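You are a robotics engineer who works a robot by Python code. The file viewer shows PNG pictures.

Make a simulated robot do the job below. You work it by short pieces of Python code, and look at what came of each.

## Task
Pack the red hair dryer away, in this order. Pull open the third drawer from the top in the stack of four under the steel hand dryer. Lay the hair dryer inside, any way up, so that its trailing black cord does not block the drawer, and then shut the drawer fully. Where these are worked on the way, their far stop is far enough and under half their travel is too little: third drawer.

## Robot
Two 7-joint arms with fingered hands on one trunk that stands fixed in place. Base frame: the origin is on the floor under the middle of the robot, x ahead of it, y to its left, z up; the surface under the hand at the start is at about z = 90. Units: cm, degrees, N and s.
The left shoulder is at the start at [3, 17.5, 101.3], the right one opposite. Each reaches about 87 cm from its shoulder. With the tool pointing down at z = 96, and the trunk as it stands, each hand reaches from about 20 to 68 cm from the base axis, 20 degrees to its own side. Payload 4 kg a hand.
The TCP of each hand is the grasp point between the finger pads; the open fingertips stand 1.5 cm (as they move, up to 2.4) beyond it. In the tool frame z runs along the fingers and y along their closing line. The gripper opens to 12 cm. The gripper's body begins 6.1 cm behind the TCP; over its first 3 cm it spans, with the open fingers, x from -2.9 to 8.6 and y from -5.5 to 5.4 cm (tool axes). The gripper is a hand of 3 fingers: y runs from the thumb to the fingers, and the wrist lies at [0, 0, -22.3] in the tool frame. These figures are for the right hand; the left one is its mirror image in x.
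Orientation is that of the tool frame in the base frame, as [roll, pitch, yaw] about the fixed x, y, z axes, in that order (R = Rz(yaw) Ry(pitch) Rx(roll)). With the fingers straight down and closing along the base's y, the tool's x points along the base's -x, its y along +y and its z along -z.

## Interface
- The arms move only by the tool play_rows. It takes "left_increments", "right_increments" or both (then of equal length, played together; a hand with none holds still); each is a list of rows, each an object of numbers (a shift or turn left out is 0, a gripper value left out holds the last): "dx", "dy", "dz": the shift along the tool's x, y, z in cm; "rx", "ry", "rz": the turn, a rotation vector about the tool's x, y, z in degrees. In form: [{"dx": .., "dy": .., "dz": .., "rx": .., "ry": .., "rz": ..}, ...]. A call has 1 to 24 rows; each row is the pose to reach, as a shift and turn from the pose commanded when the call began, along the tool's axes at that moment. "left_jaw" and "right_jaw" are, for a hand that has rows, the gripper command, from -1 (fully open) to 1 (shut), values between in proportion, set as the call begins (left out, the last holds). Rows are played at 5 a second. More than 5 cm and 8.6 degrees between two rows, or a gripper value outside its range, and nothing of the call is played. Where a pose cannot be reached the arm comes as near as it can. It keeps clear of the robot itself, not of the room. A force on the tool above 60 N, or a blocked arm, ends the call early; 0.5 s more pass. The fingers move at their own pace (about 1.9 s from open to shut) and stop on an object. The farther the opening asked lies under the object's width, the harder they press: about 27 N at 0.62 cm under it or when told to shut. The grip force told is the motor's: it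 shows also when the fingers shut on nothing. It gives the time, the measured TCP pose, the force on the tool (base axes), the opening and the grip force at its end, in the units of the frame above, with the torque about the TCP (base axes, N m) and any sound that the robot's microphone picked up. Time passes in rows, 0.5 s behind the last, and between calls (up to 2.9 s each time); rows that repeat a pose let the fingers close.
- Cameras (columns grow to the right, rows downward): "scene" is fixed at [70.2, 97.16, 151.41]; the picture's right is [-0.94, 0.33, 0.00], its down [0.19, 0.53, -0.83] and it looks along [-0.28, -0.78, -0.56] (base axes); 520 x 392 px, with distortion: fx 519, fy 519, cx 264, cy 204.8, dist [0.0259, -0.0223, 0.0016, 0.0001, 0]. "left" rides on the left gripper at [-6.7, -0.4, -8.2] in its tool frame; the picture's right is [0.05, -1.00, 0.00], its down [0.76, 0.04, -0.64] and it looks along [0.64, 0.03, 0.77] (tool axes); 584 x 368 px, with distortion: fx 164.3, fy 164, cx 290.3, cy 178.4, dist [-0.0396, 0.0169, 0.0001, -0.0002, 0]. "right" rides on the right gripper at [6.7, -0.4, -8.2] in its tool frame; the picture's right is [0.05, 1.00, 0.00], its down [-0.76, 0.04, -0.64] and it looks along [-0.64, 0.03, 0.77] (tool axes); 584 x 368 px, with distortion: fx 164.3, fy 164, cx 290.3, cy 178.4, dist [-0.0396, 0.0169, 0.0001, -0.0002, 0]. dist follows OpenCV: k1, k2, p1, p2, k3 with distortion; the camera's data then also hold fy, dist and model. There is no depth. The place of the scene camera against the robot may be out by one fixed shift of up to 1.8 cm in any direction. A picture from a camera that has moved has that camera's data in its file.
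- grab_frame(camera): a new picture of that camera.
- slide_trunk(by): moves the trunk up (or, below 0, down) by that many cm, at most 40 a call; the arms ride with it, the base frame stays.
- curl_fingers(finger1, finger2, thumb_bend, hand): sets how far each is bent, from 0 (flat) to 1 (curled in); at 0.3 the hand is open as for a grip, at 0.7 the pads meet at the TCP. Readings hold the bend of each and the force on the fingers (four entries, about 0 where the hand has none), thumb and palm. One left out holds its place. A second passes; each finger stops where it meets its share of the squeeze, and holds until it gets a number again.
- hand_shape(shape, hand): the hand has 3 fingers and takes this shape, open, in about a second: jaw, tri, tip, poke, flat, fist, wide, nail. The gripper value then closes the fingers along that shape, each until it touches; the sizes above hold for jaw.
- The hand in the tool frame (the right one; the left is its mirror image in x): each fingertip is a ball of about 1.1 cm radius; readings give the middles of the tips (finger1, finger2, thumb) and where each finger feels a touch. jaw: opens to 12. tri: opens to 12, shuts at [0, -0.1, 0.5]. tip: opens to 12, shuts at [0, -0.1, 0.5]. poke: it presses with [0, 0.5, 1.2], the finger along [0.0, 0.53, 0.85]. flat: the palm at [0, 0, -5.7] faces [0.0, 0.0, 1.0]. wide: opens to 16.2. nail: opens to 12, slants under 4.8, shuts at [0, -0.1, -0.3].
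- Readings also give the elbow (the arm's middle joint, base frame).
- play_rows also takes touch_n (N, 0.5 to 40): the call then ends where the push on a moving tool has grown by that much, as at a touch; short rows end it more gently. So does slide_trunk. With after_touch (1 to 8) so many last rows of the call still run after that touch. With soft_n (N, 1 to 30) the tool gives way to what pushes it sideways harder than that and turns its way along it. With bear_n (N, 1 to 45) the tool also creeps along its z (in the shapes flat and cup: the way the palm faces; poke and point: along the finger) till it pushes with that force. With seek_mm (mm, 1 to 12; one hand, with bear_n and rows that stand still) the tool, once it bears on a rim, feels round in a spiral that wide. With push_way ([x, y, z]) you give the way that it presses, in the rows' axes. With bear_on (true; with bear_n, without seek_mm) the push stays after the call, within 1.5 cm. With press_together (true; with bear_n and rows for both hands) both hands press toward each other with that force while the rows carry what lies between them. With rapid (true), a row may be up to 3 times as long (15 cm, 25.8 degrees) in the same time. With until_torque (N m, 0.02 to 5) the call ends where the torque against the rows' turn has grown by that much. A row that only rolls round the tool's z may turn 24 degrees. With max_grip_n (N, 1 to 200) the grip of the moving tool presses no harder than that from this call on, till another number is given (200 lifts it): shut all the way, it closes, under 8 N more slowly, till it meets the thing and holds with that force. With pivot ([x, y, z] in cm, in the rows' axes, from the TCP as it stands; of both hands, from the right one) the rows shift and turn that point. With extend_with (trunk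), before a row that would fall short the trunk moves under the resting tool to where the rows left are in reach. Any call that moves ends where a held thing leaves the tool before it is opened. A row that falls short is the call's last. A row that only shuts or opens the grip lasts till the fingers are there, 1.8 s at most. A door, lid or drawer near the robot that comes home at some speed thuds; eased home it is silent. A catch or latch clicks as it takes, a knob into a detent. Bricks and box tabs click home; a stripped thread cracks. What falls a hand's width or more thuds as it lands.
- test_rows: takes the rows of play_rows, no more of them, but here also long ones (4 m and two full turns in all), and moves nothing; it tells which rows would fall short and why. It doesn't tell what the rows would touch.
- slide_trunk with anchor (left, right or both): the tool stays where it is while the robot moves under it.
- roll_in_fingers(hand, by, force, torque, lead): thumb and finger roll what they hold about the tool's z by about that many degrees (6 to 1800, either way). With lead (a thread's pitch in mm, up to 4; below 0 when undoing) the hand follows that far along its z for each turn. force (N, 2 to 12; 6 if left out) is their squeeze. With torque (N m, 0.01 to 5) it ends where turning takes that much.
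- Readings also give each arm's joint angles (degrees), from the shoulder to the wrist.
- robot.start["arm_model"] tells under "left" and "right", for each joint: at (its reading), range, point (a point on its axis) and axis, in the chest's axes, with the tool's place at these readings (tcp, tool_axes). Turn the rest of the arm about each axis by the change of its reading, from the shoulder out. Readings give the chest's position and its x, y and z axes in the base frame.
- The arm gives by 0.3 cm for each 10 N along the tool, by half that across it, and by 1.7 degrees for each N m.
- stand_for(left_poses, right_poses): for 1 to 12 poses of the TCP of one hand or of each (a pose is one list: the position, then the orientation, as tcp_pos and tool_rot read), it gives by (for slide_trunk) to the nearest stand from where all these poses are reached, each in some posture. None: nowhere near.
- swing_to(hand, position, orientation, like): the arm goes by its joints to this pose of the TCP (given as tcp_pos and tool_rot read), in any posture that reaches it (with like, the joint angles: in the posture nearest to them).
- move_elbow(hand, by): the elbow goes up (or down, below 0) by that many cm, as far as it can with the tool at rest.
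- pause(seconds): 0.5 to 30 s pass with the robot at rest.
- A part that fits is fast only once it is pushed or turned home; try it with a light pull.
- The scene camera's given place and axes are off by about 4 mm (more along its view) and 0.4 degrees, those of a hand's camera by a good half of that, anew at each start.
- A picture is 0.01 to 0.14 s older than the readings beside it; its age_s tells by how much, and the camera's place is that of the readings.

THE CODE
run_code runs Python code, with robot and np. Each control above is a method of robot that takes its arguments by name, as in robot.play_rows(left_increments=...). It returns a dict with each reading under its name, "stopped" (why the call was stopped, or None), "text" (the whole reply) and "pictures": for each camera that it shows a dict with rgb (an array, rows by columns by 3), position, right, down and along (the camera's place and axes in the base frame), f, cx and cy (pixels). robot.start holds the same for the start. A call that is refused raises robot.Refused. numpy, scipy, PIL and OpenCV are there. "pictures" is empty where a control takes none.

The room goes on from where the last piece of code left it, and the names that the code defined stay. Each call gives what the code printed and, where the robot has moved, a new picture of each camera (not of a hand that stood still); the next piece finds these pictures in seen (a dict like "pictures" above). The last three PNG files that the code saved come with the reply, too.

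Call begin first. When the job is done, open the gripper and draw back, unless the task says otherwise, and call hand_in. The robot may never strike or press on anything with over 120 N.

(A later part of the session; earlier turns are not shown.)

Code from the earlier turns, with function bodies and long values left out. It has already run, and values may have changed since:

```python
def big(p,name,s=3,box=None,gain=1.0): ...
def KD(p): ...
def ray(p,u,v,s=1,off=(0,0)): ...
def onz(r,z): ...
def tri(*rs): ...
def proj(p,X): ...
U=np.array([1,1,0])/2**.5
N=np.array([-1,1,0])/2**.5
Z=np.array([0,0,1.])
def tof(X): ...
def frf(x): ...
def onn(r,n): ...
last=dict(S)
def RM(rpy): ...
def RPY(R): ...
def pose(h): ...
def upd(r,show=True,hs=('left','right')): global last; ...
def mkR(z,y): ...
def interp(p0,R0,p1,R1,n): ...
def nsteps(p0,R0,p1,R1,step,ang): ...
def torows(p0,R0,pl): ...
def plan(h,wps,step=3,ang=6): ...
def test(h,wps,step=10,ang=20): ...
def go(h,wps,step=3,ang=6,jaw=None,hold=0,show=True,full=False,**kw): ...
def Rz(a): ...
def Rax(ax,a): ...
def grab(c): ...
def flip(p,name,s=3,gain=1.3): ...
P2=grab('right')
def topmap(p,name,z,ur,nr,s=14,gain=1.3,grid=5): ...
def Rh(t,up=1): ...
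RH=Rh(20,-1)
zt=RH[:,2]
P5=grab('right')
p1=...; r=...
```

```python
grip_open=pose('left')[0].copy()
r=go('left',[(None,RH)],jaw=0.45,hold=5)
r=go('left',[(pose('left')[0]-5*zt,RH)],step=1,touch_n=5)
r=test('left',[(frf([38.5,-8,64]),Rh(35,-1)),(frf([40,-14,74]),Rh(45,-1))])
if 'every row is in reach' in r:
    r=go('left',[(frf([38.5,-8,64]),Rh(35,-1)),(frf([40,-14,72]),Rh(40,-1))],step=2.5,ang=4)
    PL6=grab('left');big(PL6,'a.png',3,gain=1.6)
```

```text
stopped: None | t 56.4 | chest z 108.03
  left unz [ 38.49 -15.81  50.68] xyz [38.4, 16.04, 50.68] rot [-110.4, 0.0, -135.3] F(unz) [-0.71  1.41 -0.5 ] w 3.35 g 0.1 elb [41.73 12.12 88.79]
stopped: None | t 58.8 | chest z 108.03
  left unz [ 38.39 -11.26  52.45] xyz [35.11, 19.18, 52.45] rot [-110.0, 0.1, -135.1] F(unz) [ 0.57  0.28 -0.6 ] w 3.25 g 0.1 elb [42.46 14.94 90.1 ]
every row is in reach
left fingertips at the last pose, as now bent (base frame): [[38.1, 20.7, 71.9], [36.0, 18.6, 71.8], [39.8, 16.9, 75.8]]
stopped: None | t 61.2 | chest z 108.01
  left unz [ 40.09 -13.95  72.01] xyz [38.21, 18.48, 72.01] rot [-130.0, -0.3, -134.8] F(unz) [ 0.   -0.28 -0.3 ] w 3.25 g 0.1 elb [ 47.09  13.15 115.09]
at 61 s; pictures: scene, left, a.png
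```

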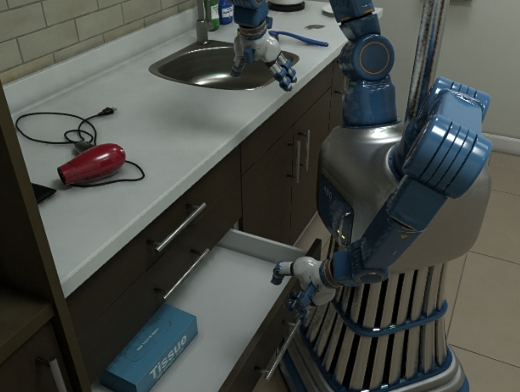

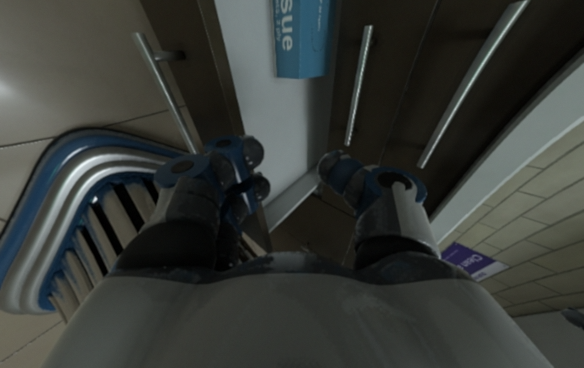

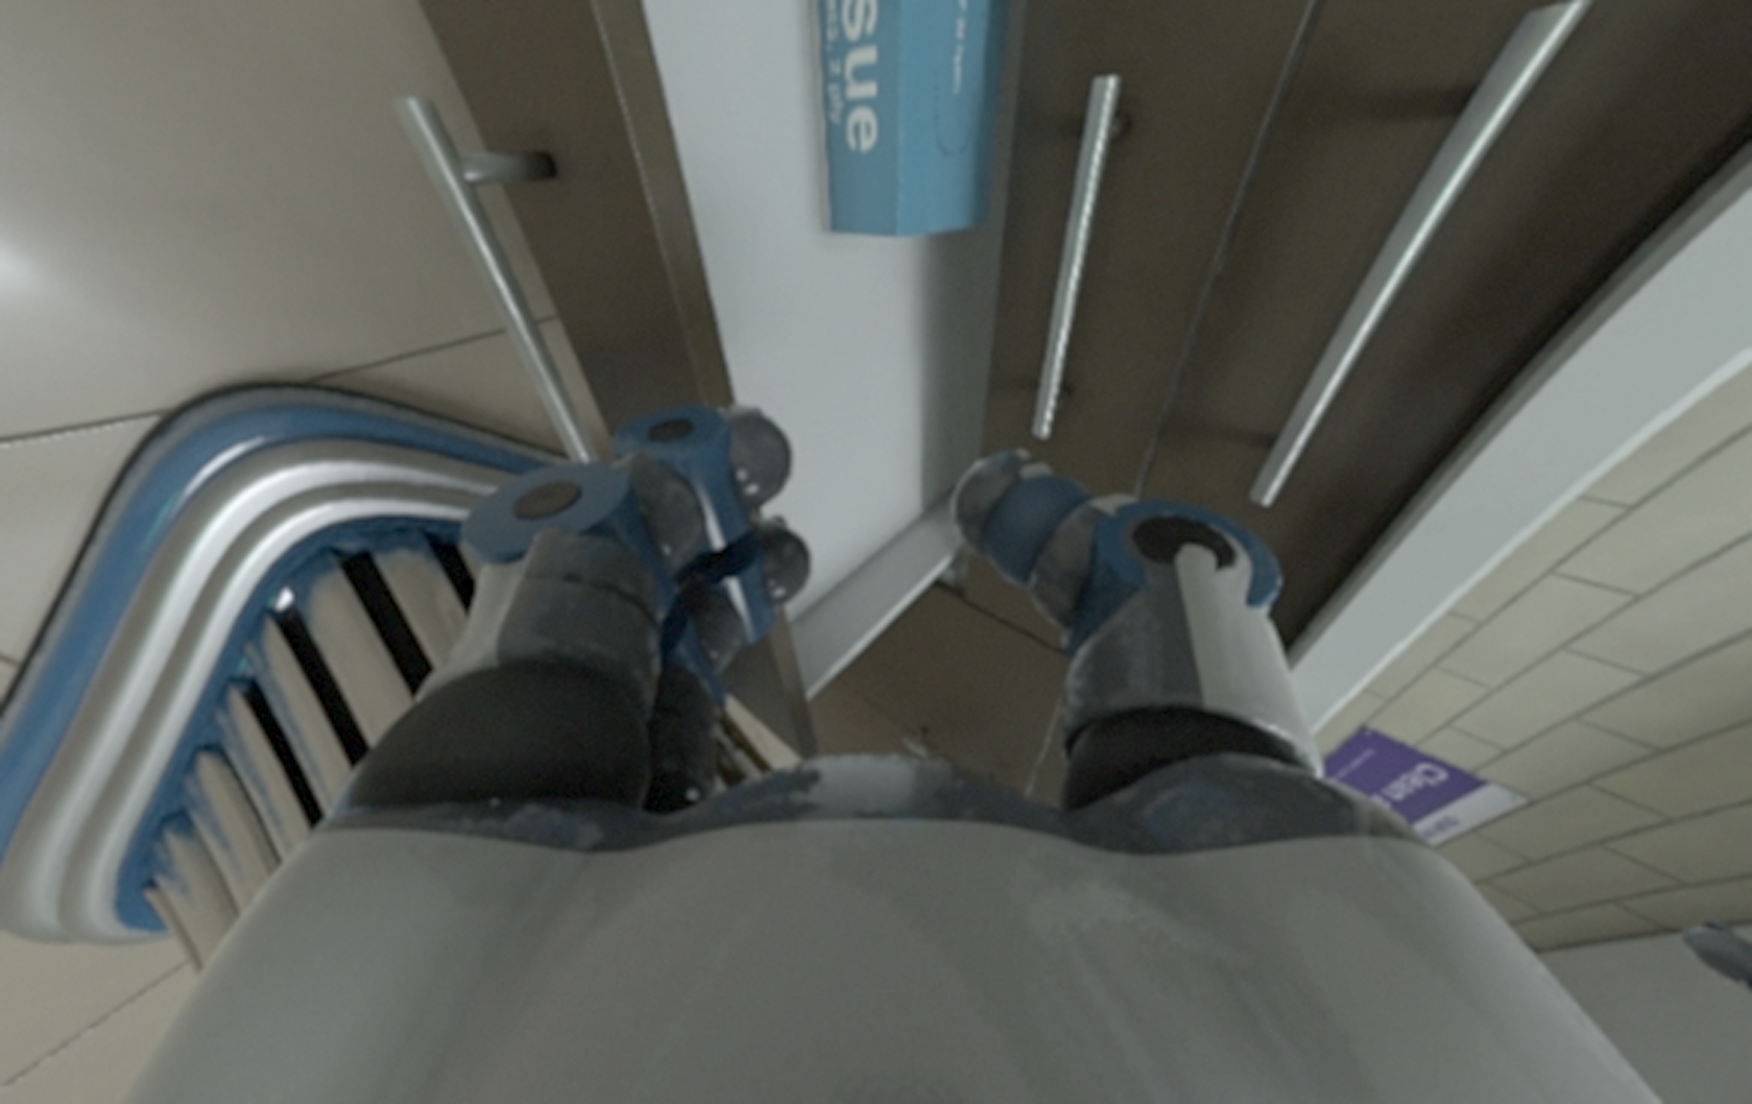

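```python
sc2=grab('scene');PR6=grab('right')
for z in (45.5,46.5,47.5): print(z,'back',[tof(onz(ray(PL6,*a,3),z)) for a in [(922,270),(922,510)]],'side',tof(onz(ray(PL6,800,618,3),z)),'box',tof(onz(ray(PL6,832,229,3),z)))
print('front top',[tof(onz(ray(PL6,*a,3),58.5)) for a in [(595,0),(640,0),(700,400),(730,400)]])
big(sc2,'a.png',6,(80,200,340,392),gain=1.6)
big(PR6,'b.png',7,(230,90,360,270),gain=1.6)
```

```text
45.5 back [array([ 35.21, -53.37,  45.5 ]), array([  3.91, -54.22,  45.5 ])] side [  2.97 -29.95  45.5 ] box [ 40.57 -40.79  45.5 ]
46.5 back [array([ 35.57, -51.95,  46.5 ]), array([  5.24, -52.78,  46.5 ])] side [  4.33 -29.27  46.5 ] box [ 40.76 -39.77  46.5 ]
47.5 back [array([ 35.93, -50.54,  47.5 ]), array([  6.57, -51.34,  47.5 ])] side [  5.7  -28.58  47.5 ] box [ 40.96 -38.74  47.5 ]
front top [array([ 49.95, -18.58,  58.5 ]), array([ 50.07, -20.04,  58.5 ]), array([ 37.81, -18.29,  58.5 ]), array([ 37.24, -19.77,  58.5 ])]
at 61 s; pictures: a.png, b.png
```

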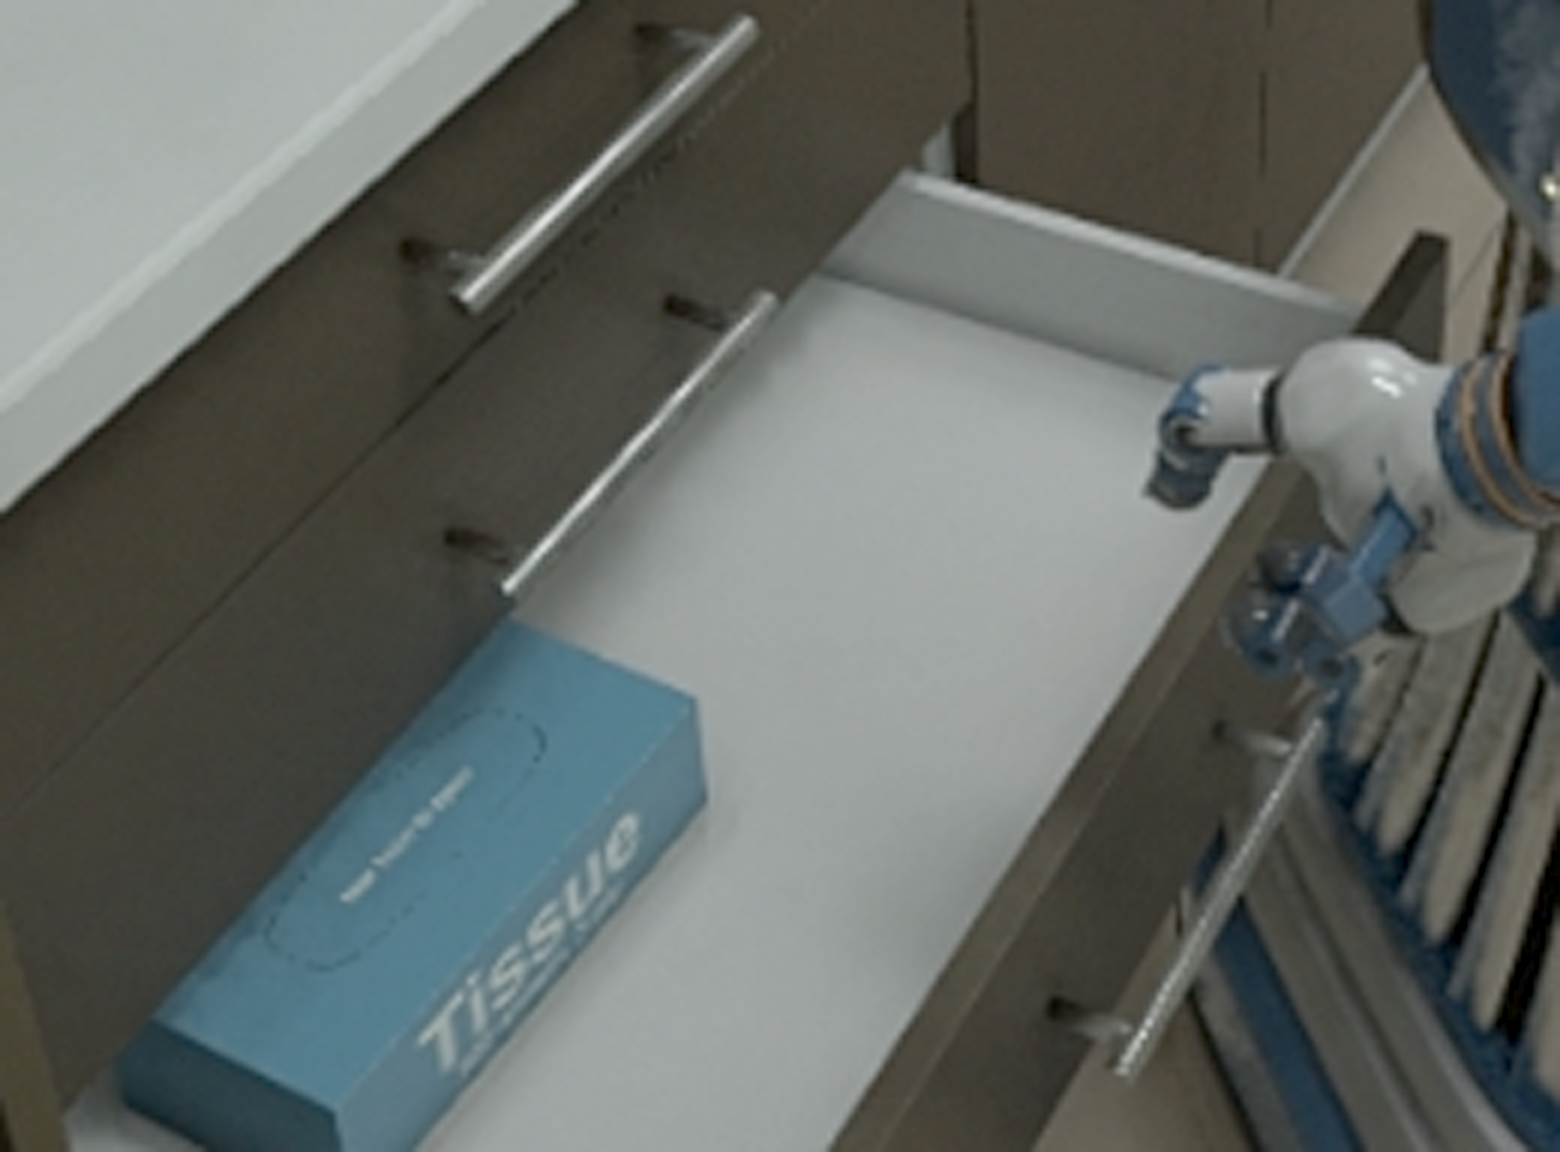

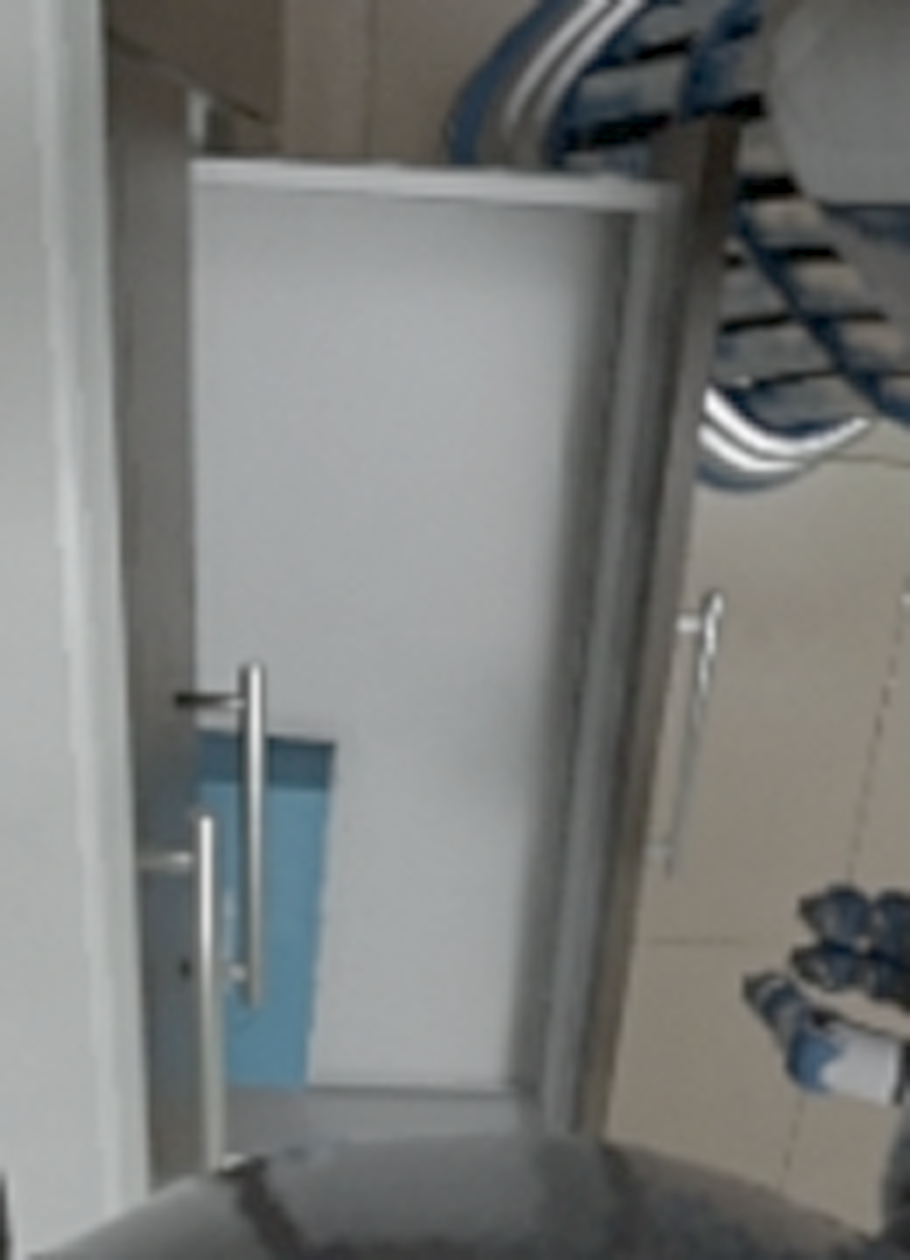

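```python
r=go('left',[(frf([52,-2,92]),Rh(28,-1))],jaw=-1)
def Rg(az,t):
    # right hand, camera side forward along azimuth az (deg from U toward N), fingers tilted forward by t
    d=U*np.cos(np.radians(az))+N*np.sin(np.radians(az))
    z=-Z*np.cos(np.radians(t))+d*np.sin(np.radians(t))
    return mkR(z,-np.cross(Z,d))
print(last['right_joint angles'],RPY(Rg(-23,25)))
for t in (10,15,20,25,30):
    print(t,robot.stand_for(right_poses=[list(frf([42,-60,z]))+RPY(Rg(-23,t)) for z in (93.5,104)])['text'])
r=test('right',[(frf([20,-42,112]),Rg(90,0)),(frf([30,-50,112]),Rg(20,10)),(frf([38,-58,106]),Rg(-23,25)),(frf([43,-60.5,93.5]),Rg(-23,25))],step=8,ang=15)
```

```text
stopped: None | t 65.4 | chest z 108.09
  left unz [51.97 -1.88 92.24] xyz [38.08, 35.42, 92.24] rot [-118.2, 0.4, -135.1] F(unz) [0.21 0.07 0.4 ] w 11.85 g 0.1 elb [ 34.02  33.59 122.25]
[8.1, 10.7, 31.4, 118.0, -29.6, 83.8, -96.6] [180.0, -25.0, 22.0]
10 by: None
15 by: None
20 by: None
25 by: 10.0
30 by: 10.0
right hand would fall short: row 14, 15, 16, 17, 18 (row 14: joint 6 at its end (1 is at the shoulder); short by 2.7 cm and 289.0 degrees; another posture of the arm reaches the last pose; with extend_with the robot looks for a place from which the rows are in reach)
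right fingertips at the last pose, as now bent (base frame): [[77.3, -18.3, 93.7], [74.7, -19.3, 92.4], [70.6, -5.7, 93.3]]
at 65 s; pictures: scene, left
```

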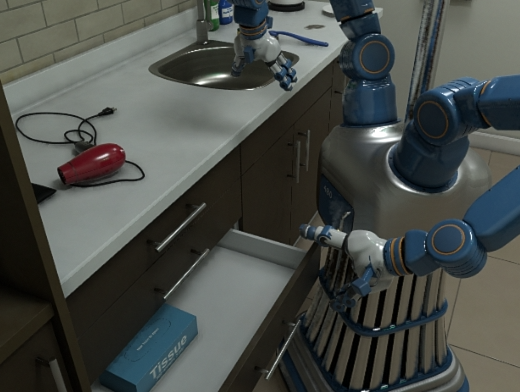

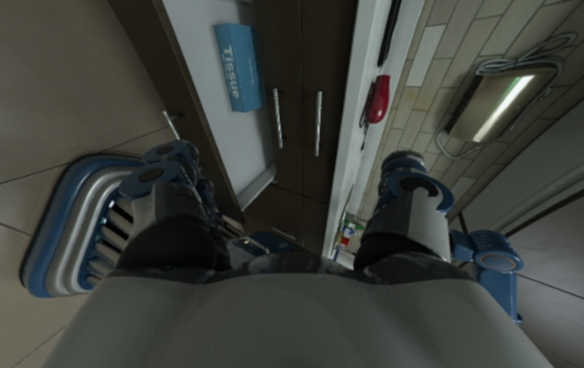

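```python
r=upd(robot.slide_trunk(by=10))
r=go('right',[(frf([22,-42,116]),Rg(90,0)),(frf([30,-50,113]),Rg(20,12))])
print(last['right_joint angles'])
for t in (25,30,35):
    r=test('right',[(frf([38,-58,106]),Rg(-23,t)),(frf([43,-60.5,93.5]),Rg(-23,t))],step=8,ang=15)
```

```text
stopped: None | t 67.2 | chest z 117.96
  left unz [ 51.93  -2.04 101.95] xyz [38.16, 35.28, 101.95] rot [-118.2, 0.4, -134.9] F(unz) [0.07 0.21 0.3 ] w 11.85 g 0.2 elb [ 33.95  33.76 132.66]
  right unz [  9.93 -34.09 116.98] xyz [31.13, -17.08, 116.98] rot [-179.7, -20.1, -135.0] F(unz) [-0.92  0.35  0.5 ] w 12.0 g 0.1 elb [-11.08 -28.39 148.27]
stopped: None | t 72.4 | chest z 117.97
  right unz [ 27.32 -47.15 114.13] xyz [52.66, -14.02, 114.13] rot [178.3, -8.1, 88.5] F(unz) [-0.28  1.13  0.1 ] w 12.0 g 0.0 elb [ -1.68 -34.64 143.11]
stopped: None | t 73.7 | chest z 117.97
  right unz [ 30.17 -50.22 113.03] xyz [56.84, -14.18, 113.03] rot [-179.7, -12.2, 64.9] F(unz) [ 0.35 -0.49 -0.1 ] w 12.0 g 0.0 elb [  0.23 -35.67 141.65]
[-2.1, 35.7, 5.1, 77.7, -13.8, 63.2, 36.2]
every row is in reach
right fingertips at the last pose, as now bent (base frame): [[77.1, -18.5, 93.7], [74.5, -19.5, 92.4], [70.4, -5.8, 93.2]]
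every row is in reach
right fingertips at the last pose, as now bent (base frame): [[77.0, -18.5, 93.8], [74.6, -19.4, 92.3], [70.4, -5.8, 93.2]]
every row is in reach
right fingertips at the last pose, as now bent (base frame): [[77.0, -18.5, 94.0], [74.7, -19.4, 92.2], [70.5, -5.8, 93.2]]
at 74 s; pictures: scene, right, left
```

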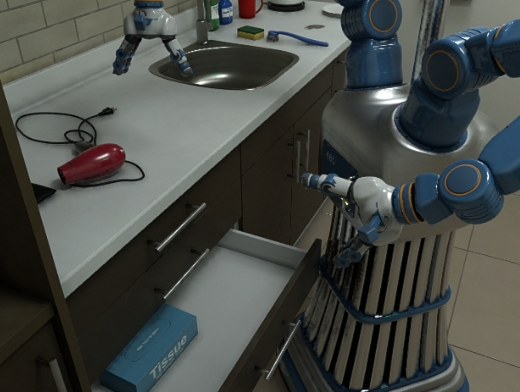

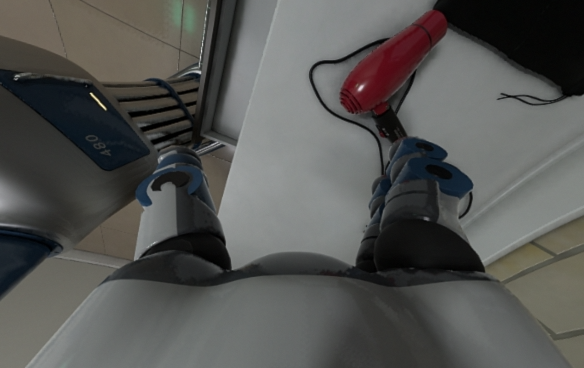

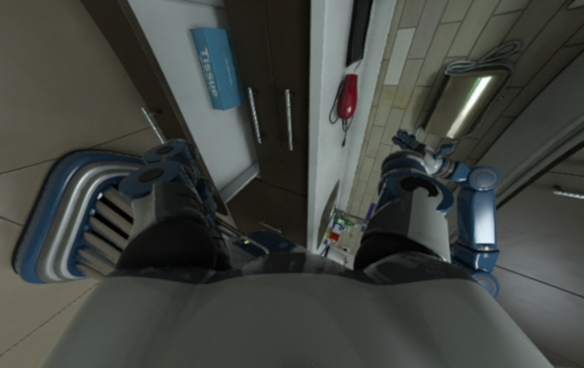

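```python
P7=seen['right']
r=go('right',[(frf([38.5,-58,105]),Rg(-23,25))])
P8=grab('right');big(P8,'a.png',3,gain=1.5);big(P7,'b.png',3,gain=1.5)
topmap(P8,'c.png',93.7,(25,60),(-80,-45),30,grid=2)
```

```text
stopped: None | t 75.9 | chest z 117.97
  right unz [ 38.33 -57.94 104.94] xyz [68.07, -13.87, 104.94] rot [179.7, -24.9, 22.2] F(unz) [ 1.41 -0.85  0.2 ] w 12.0 g 0.1 elb [  6.7  -36.56 136.25]
at 76 s; pictures: scene, right, a.png, b.png, c.png
```

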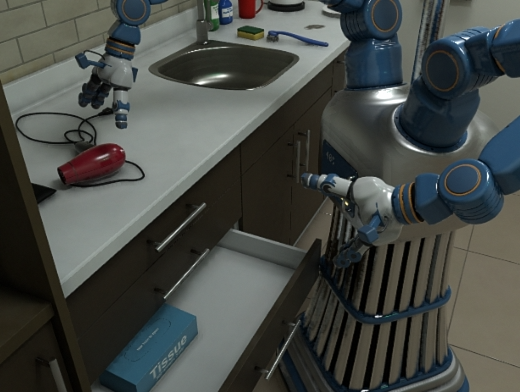

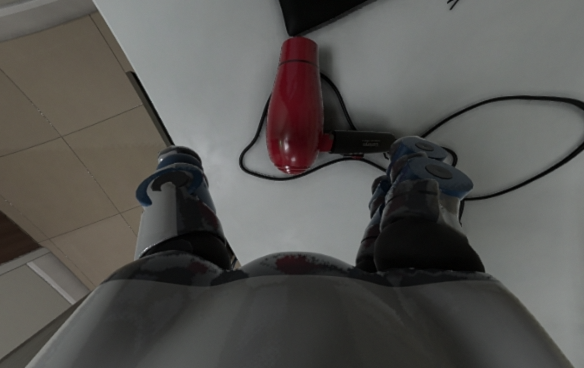

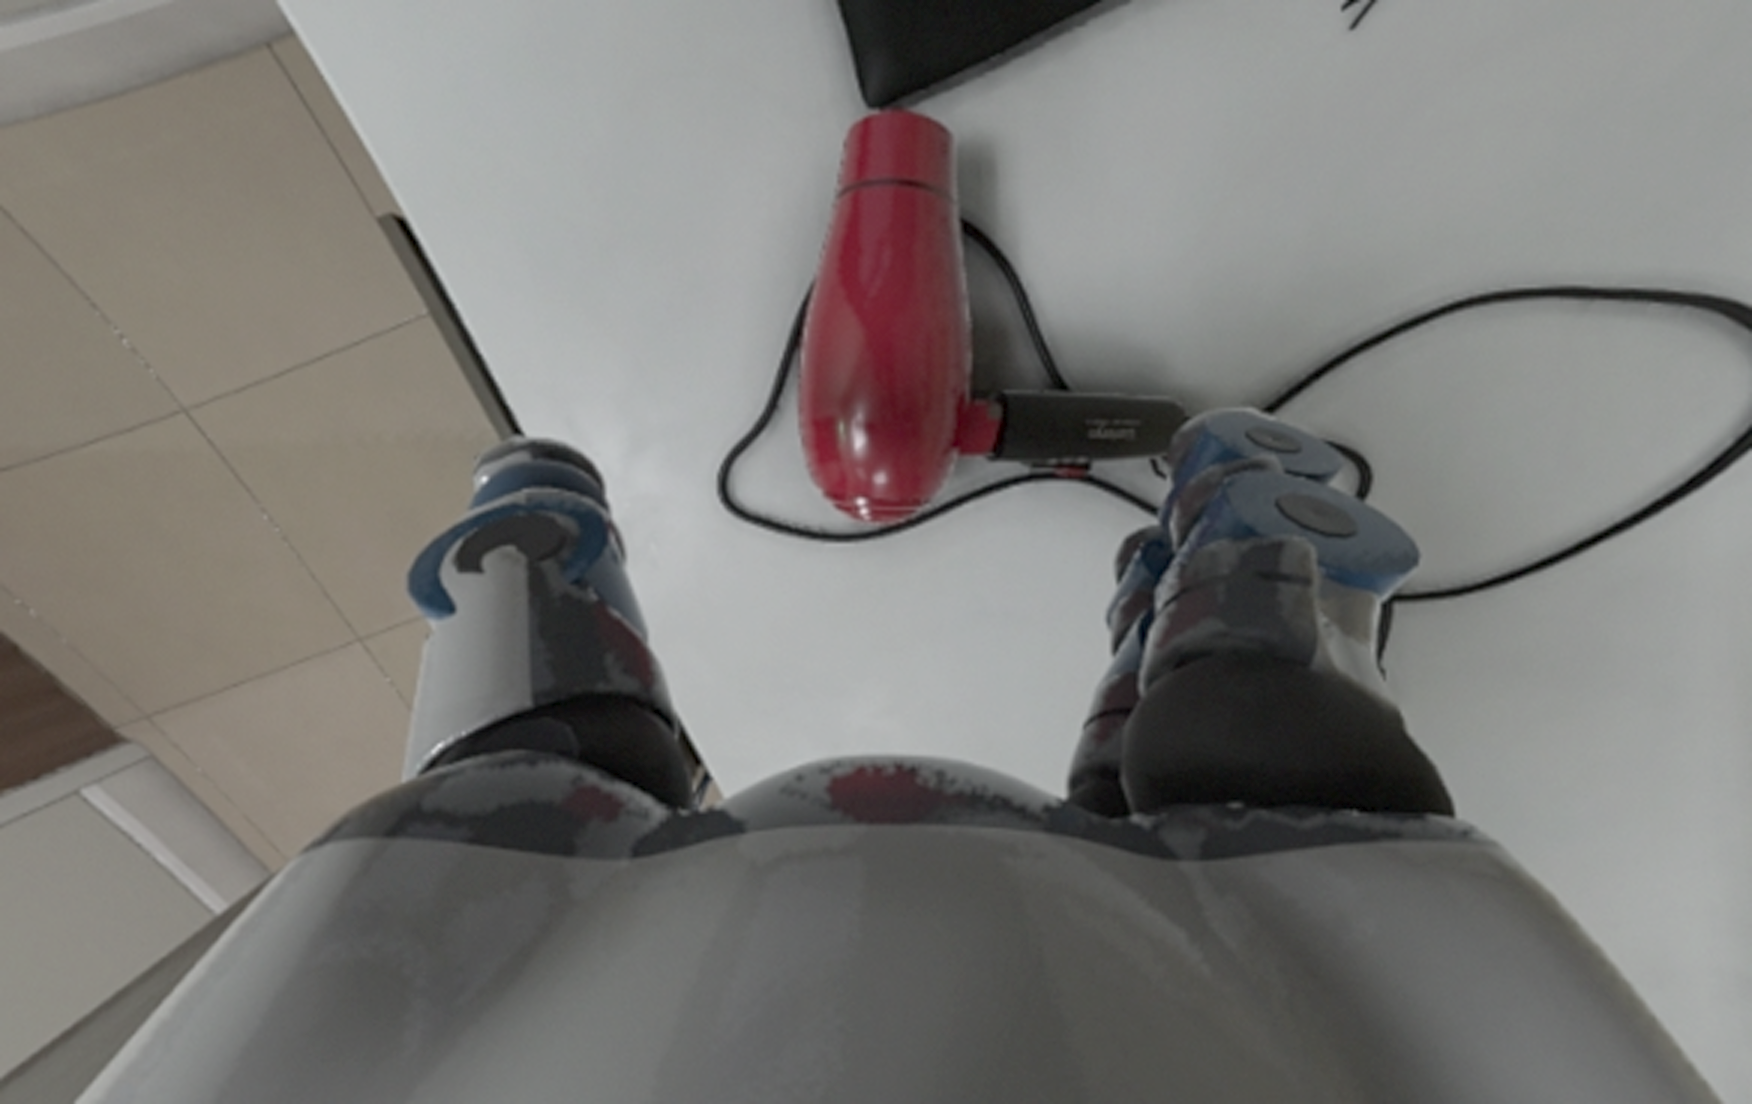

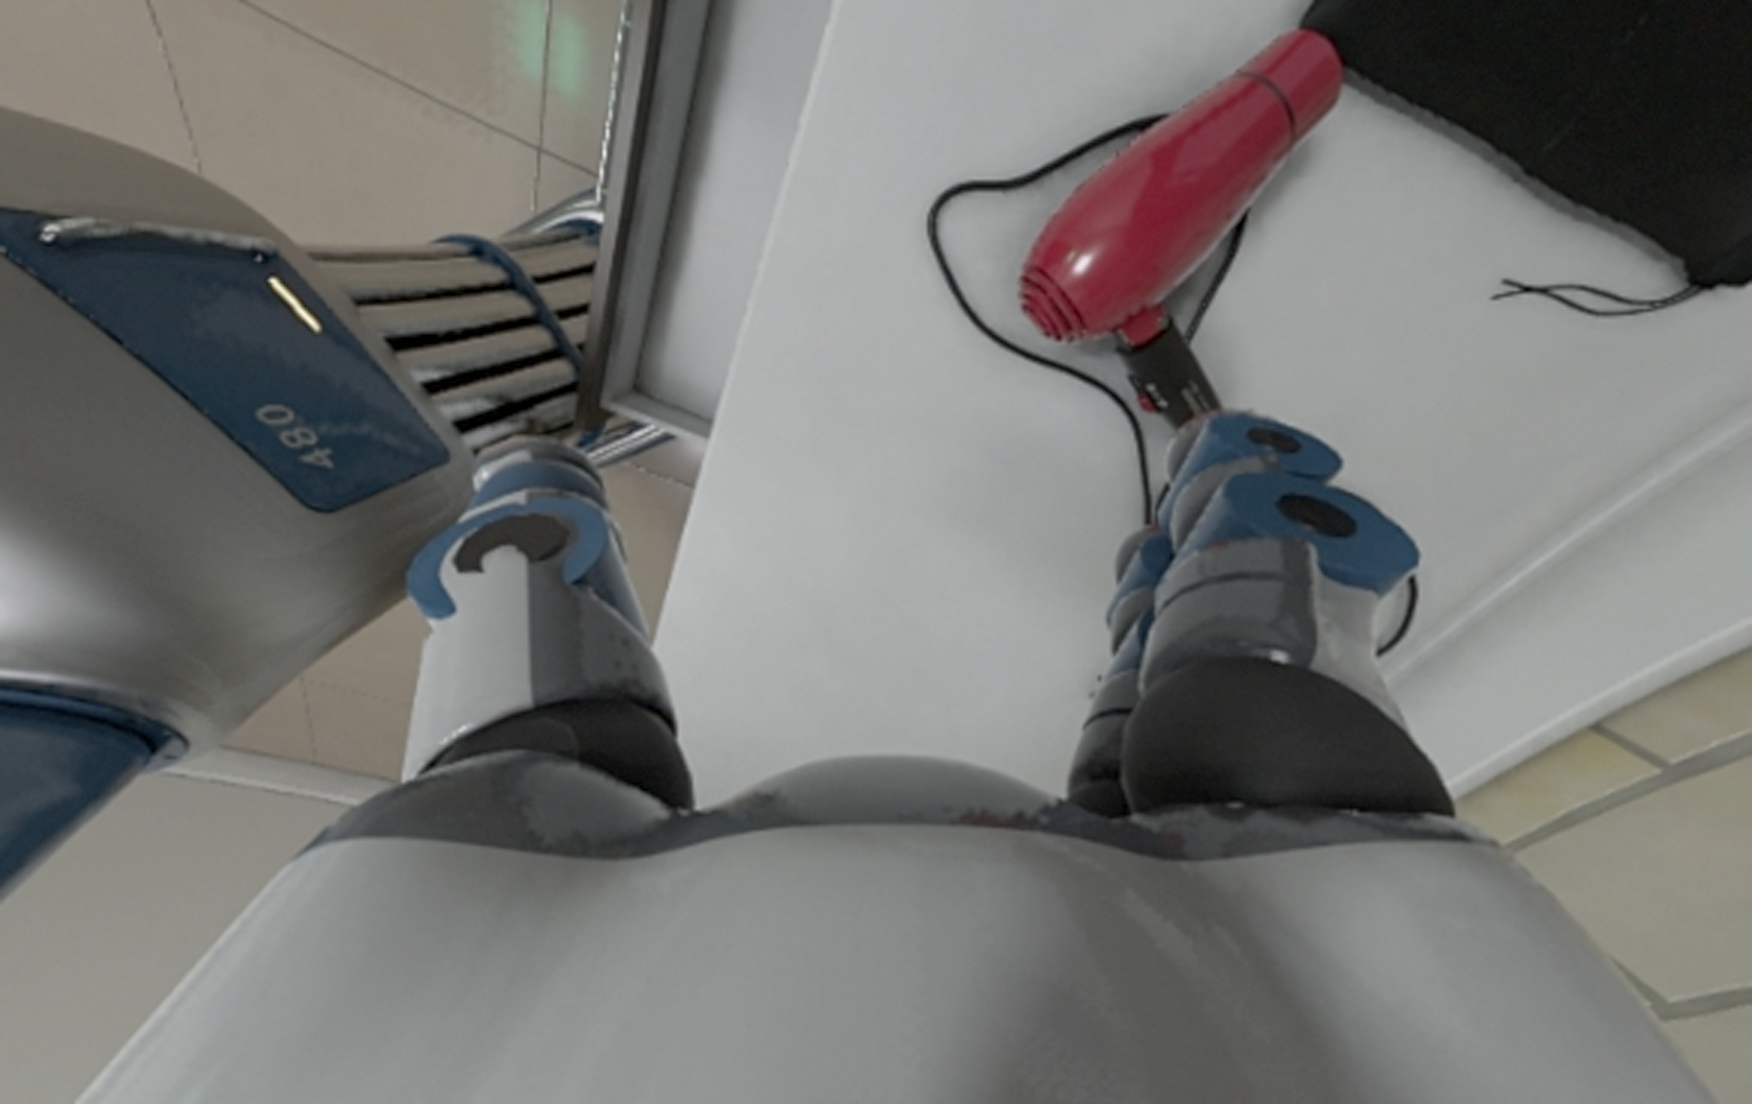

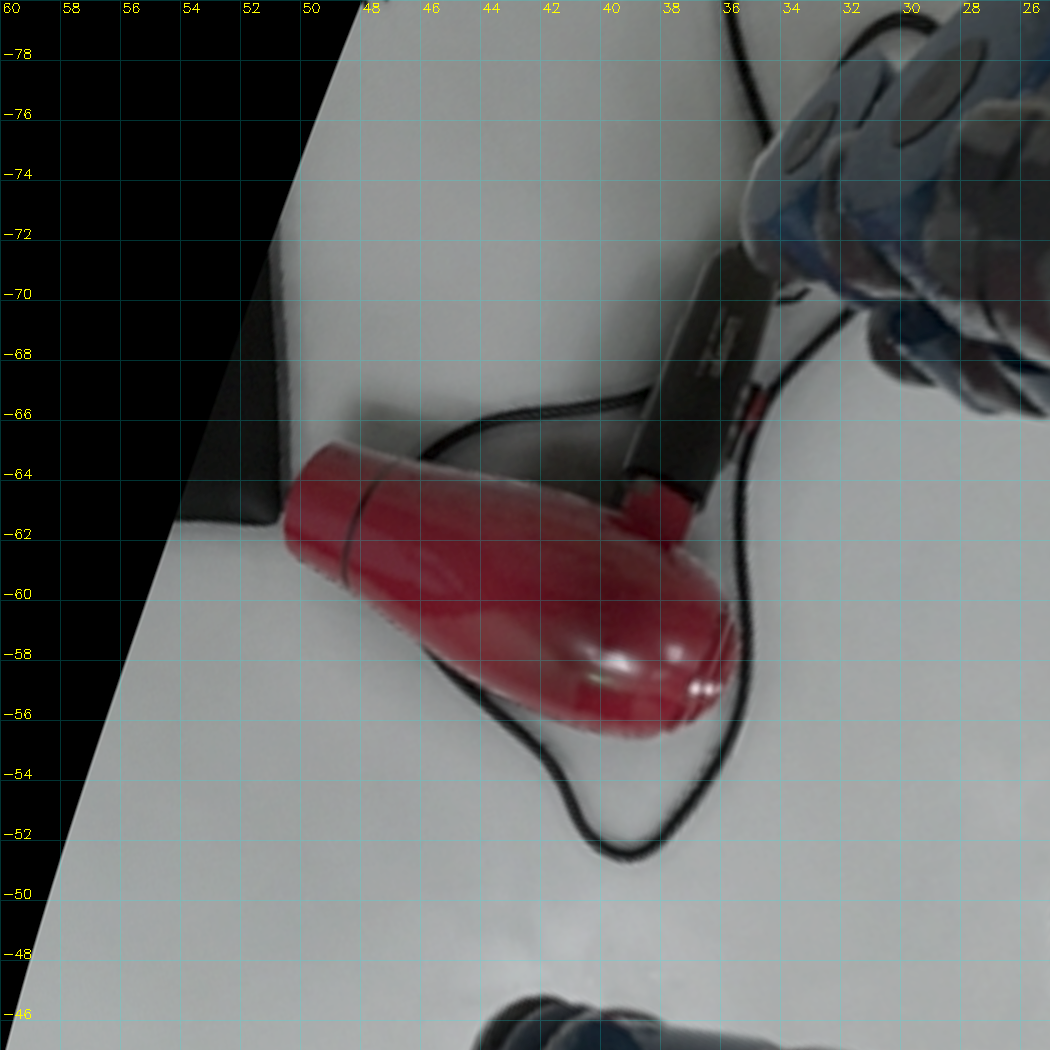

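```python
x,e=tri(ray(P8,721,485,3),ray(P7,935,205,3),ray(P2,1062,207,3));print('cord',tof(x),e)
x,e=tri(ray(P8,1352,28,3),ray(P7,1493,297,3));print('string',tof(x),e)
x,e=tri(ray(P8,1073,471,3),ray(P7,1148,403,3),ray(P2,948,452,3));print('switch',tof(x),e)
x,e=tri(ray(P8,880,517,3),ray(P7,1037,312,3),ray(P2,992,358,3));print('back',tof(x),e)
az=-21.5;RG=Rg(az,25)
dd=np.array([np.cos(np.radians(az)),np.sin(np.radians(az)),0])
G=np.array([35.6,-57.85,93.3])+9.2*dd;print(G)
r=go('right',[(frf(G)-6*RG[:,2],RG)],step=2,jaw=-0.75)
P9=grab('right');big(P9,'a.png',3,gain=1.5)
```

```text
cord [ 39.39 -50.17  88.77] [0.15, 0.28, 0.23]
string [ 47.69 -81.87  91.72] [0.15, 0.15]
switch [ 34.73 -66.82  91.85] [0.47, 0.36, 0.49]
back [ 36.12 -57.48  93.39] [0.36, 0.53, 0.21]
[ 44.16 -61.22  93.3 ]
stopped: None | t 77.2 | chest z 117.97
  right unz [ 41.71 -60.22  98.65] xyz [72.08, -13.09, 98.65] rot [-180.0, -25.1, 23.2] F(unz) [-0.21  0.64 -0.1 ] w 10.45 g 0.1 elb [ 10.47 -38.68 129.38]
at 77 s; pictures: scene, right, a.png
```

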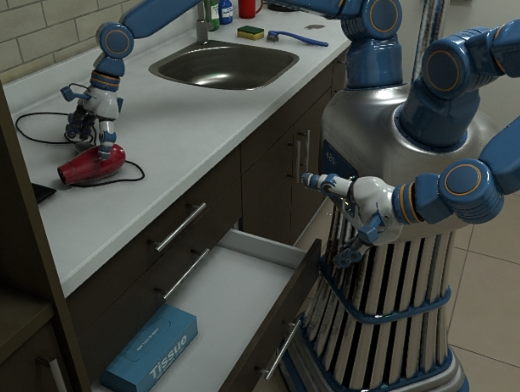

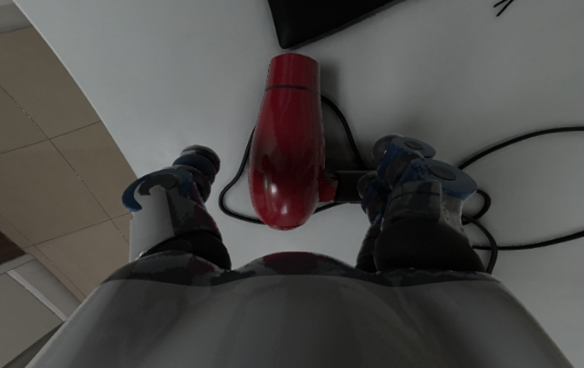

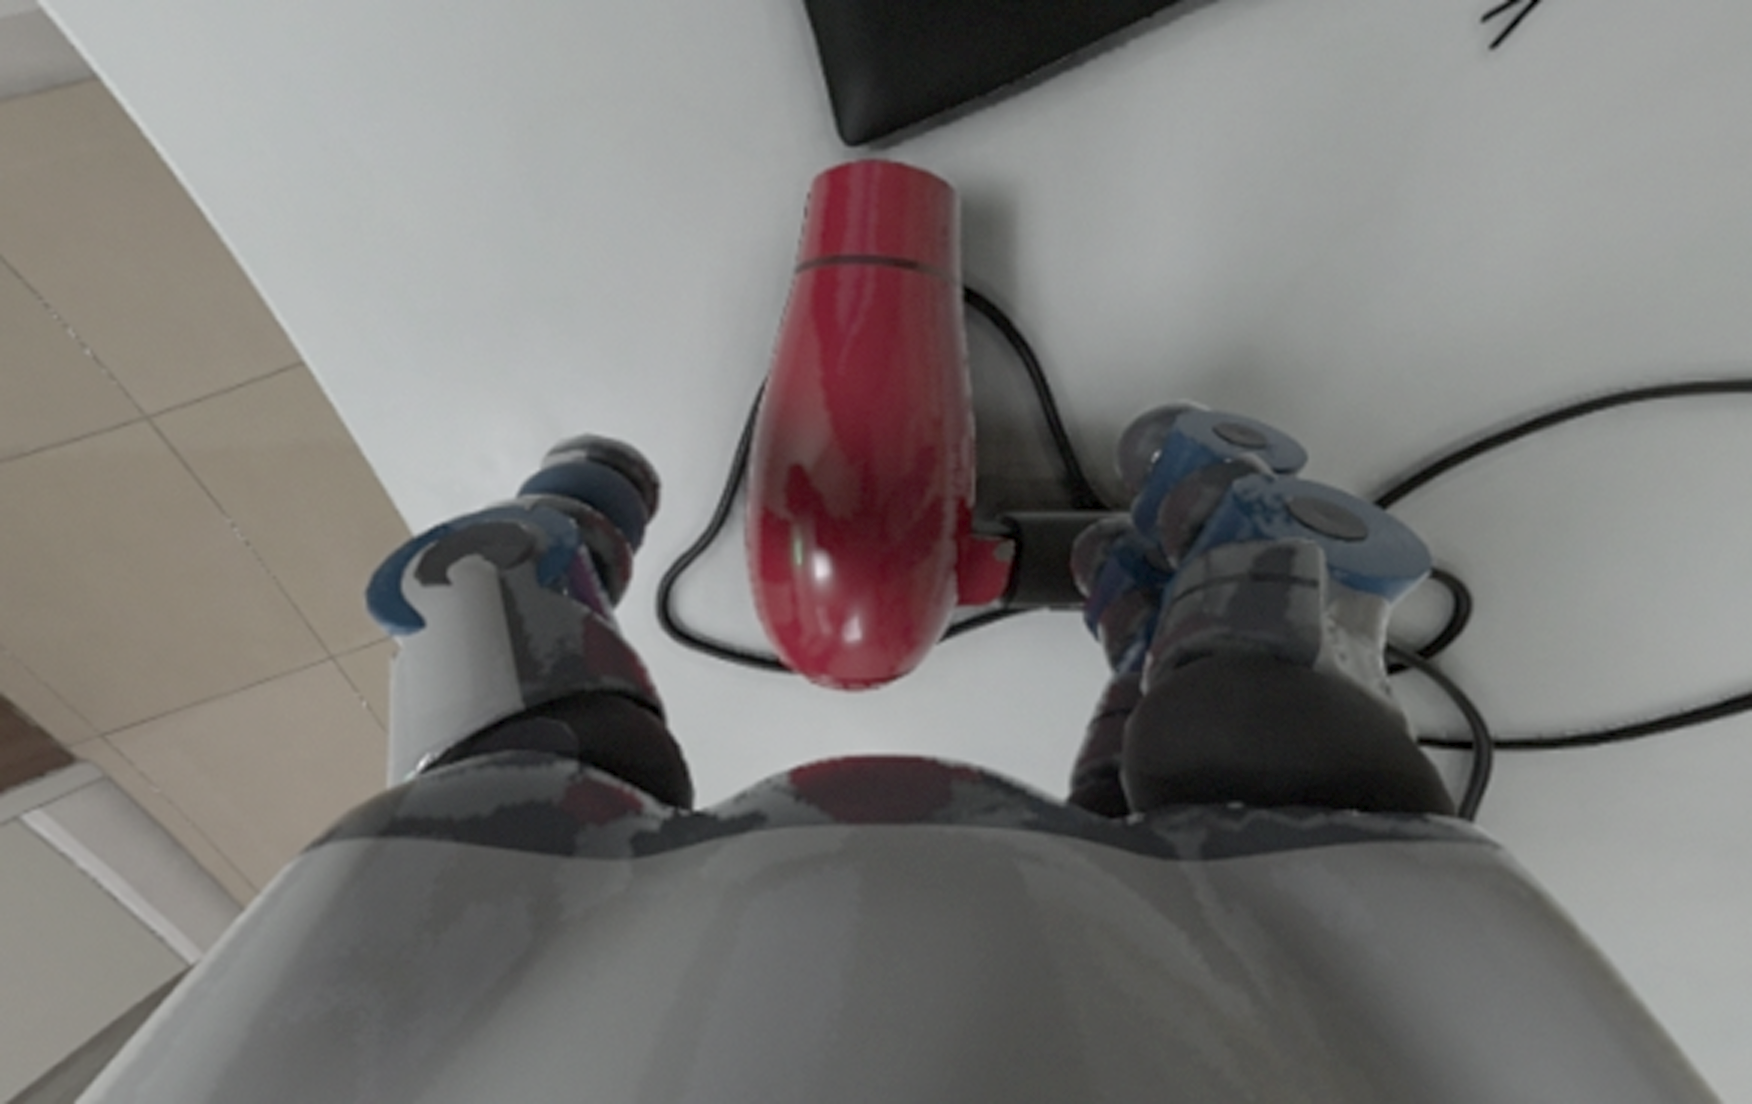

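```python
G=np.array([35.6,-57.75,93.3])+9.0*dd
r=go('right',[(frf(G),RG)],step=0.6,touch_n=4)
P10=grab('right');big(P10,'a.png',3,gain=1.5);big(grab('scene'),'b.png',7,(20,70,180,210),gain=1.5)
print(r['right_finger forces'])
```

```text
stopped: None | t 80.1 | chest z 117.97
  right unz [ 43.93 -61.23  93.4 ] xyz [74.36, -12.23, 93.4] rot [-179.8, -25.2, 23.6] F(unz) [-0.35 -0.21 -0.8 ] w 10.57 g 0.2 elb [ 12.48 -38.83 122.45]
[0.0, 0.1, 0.0, 0.0, 0.1, 0.0]
at 80 s; pictures: scene, right, a.png, b.png
```

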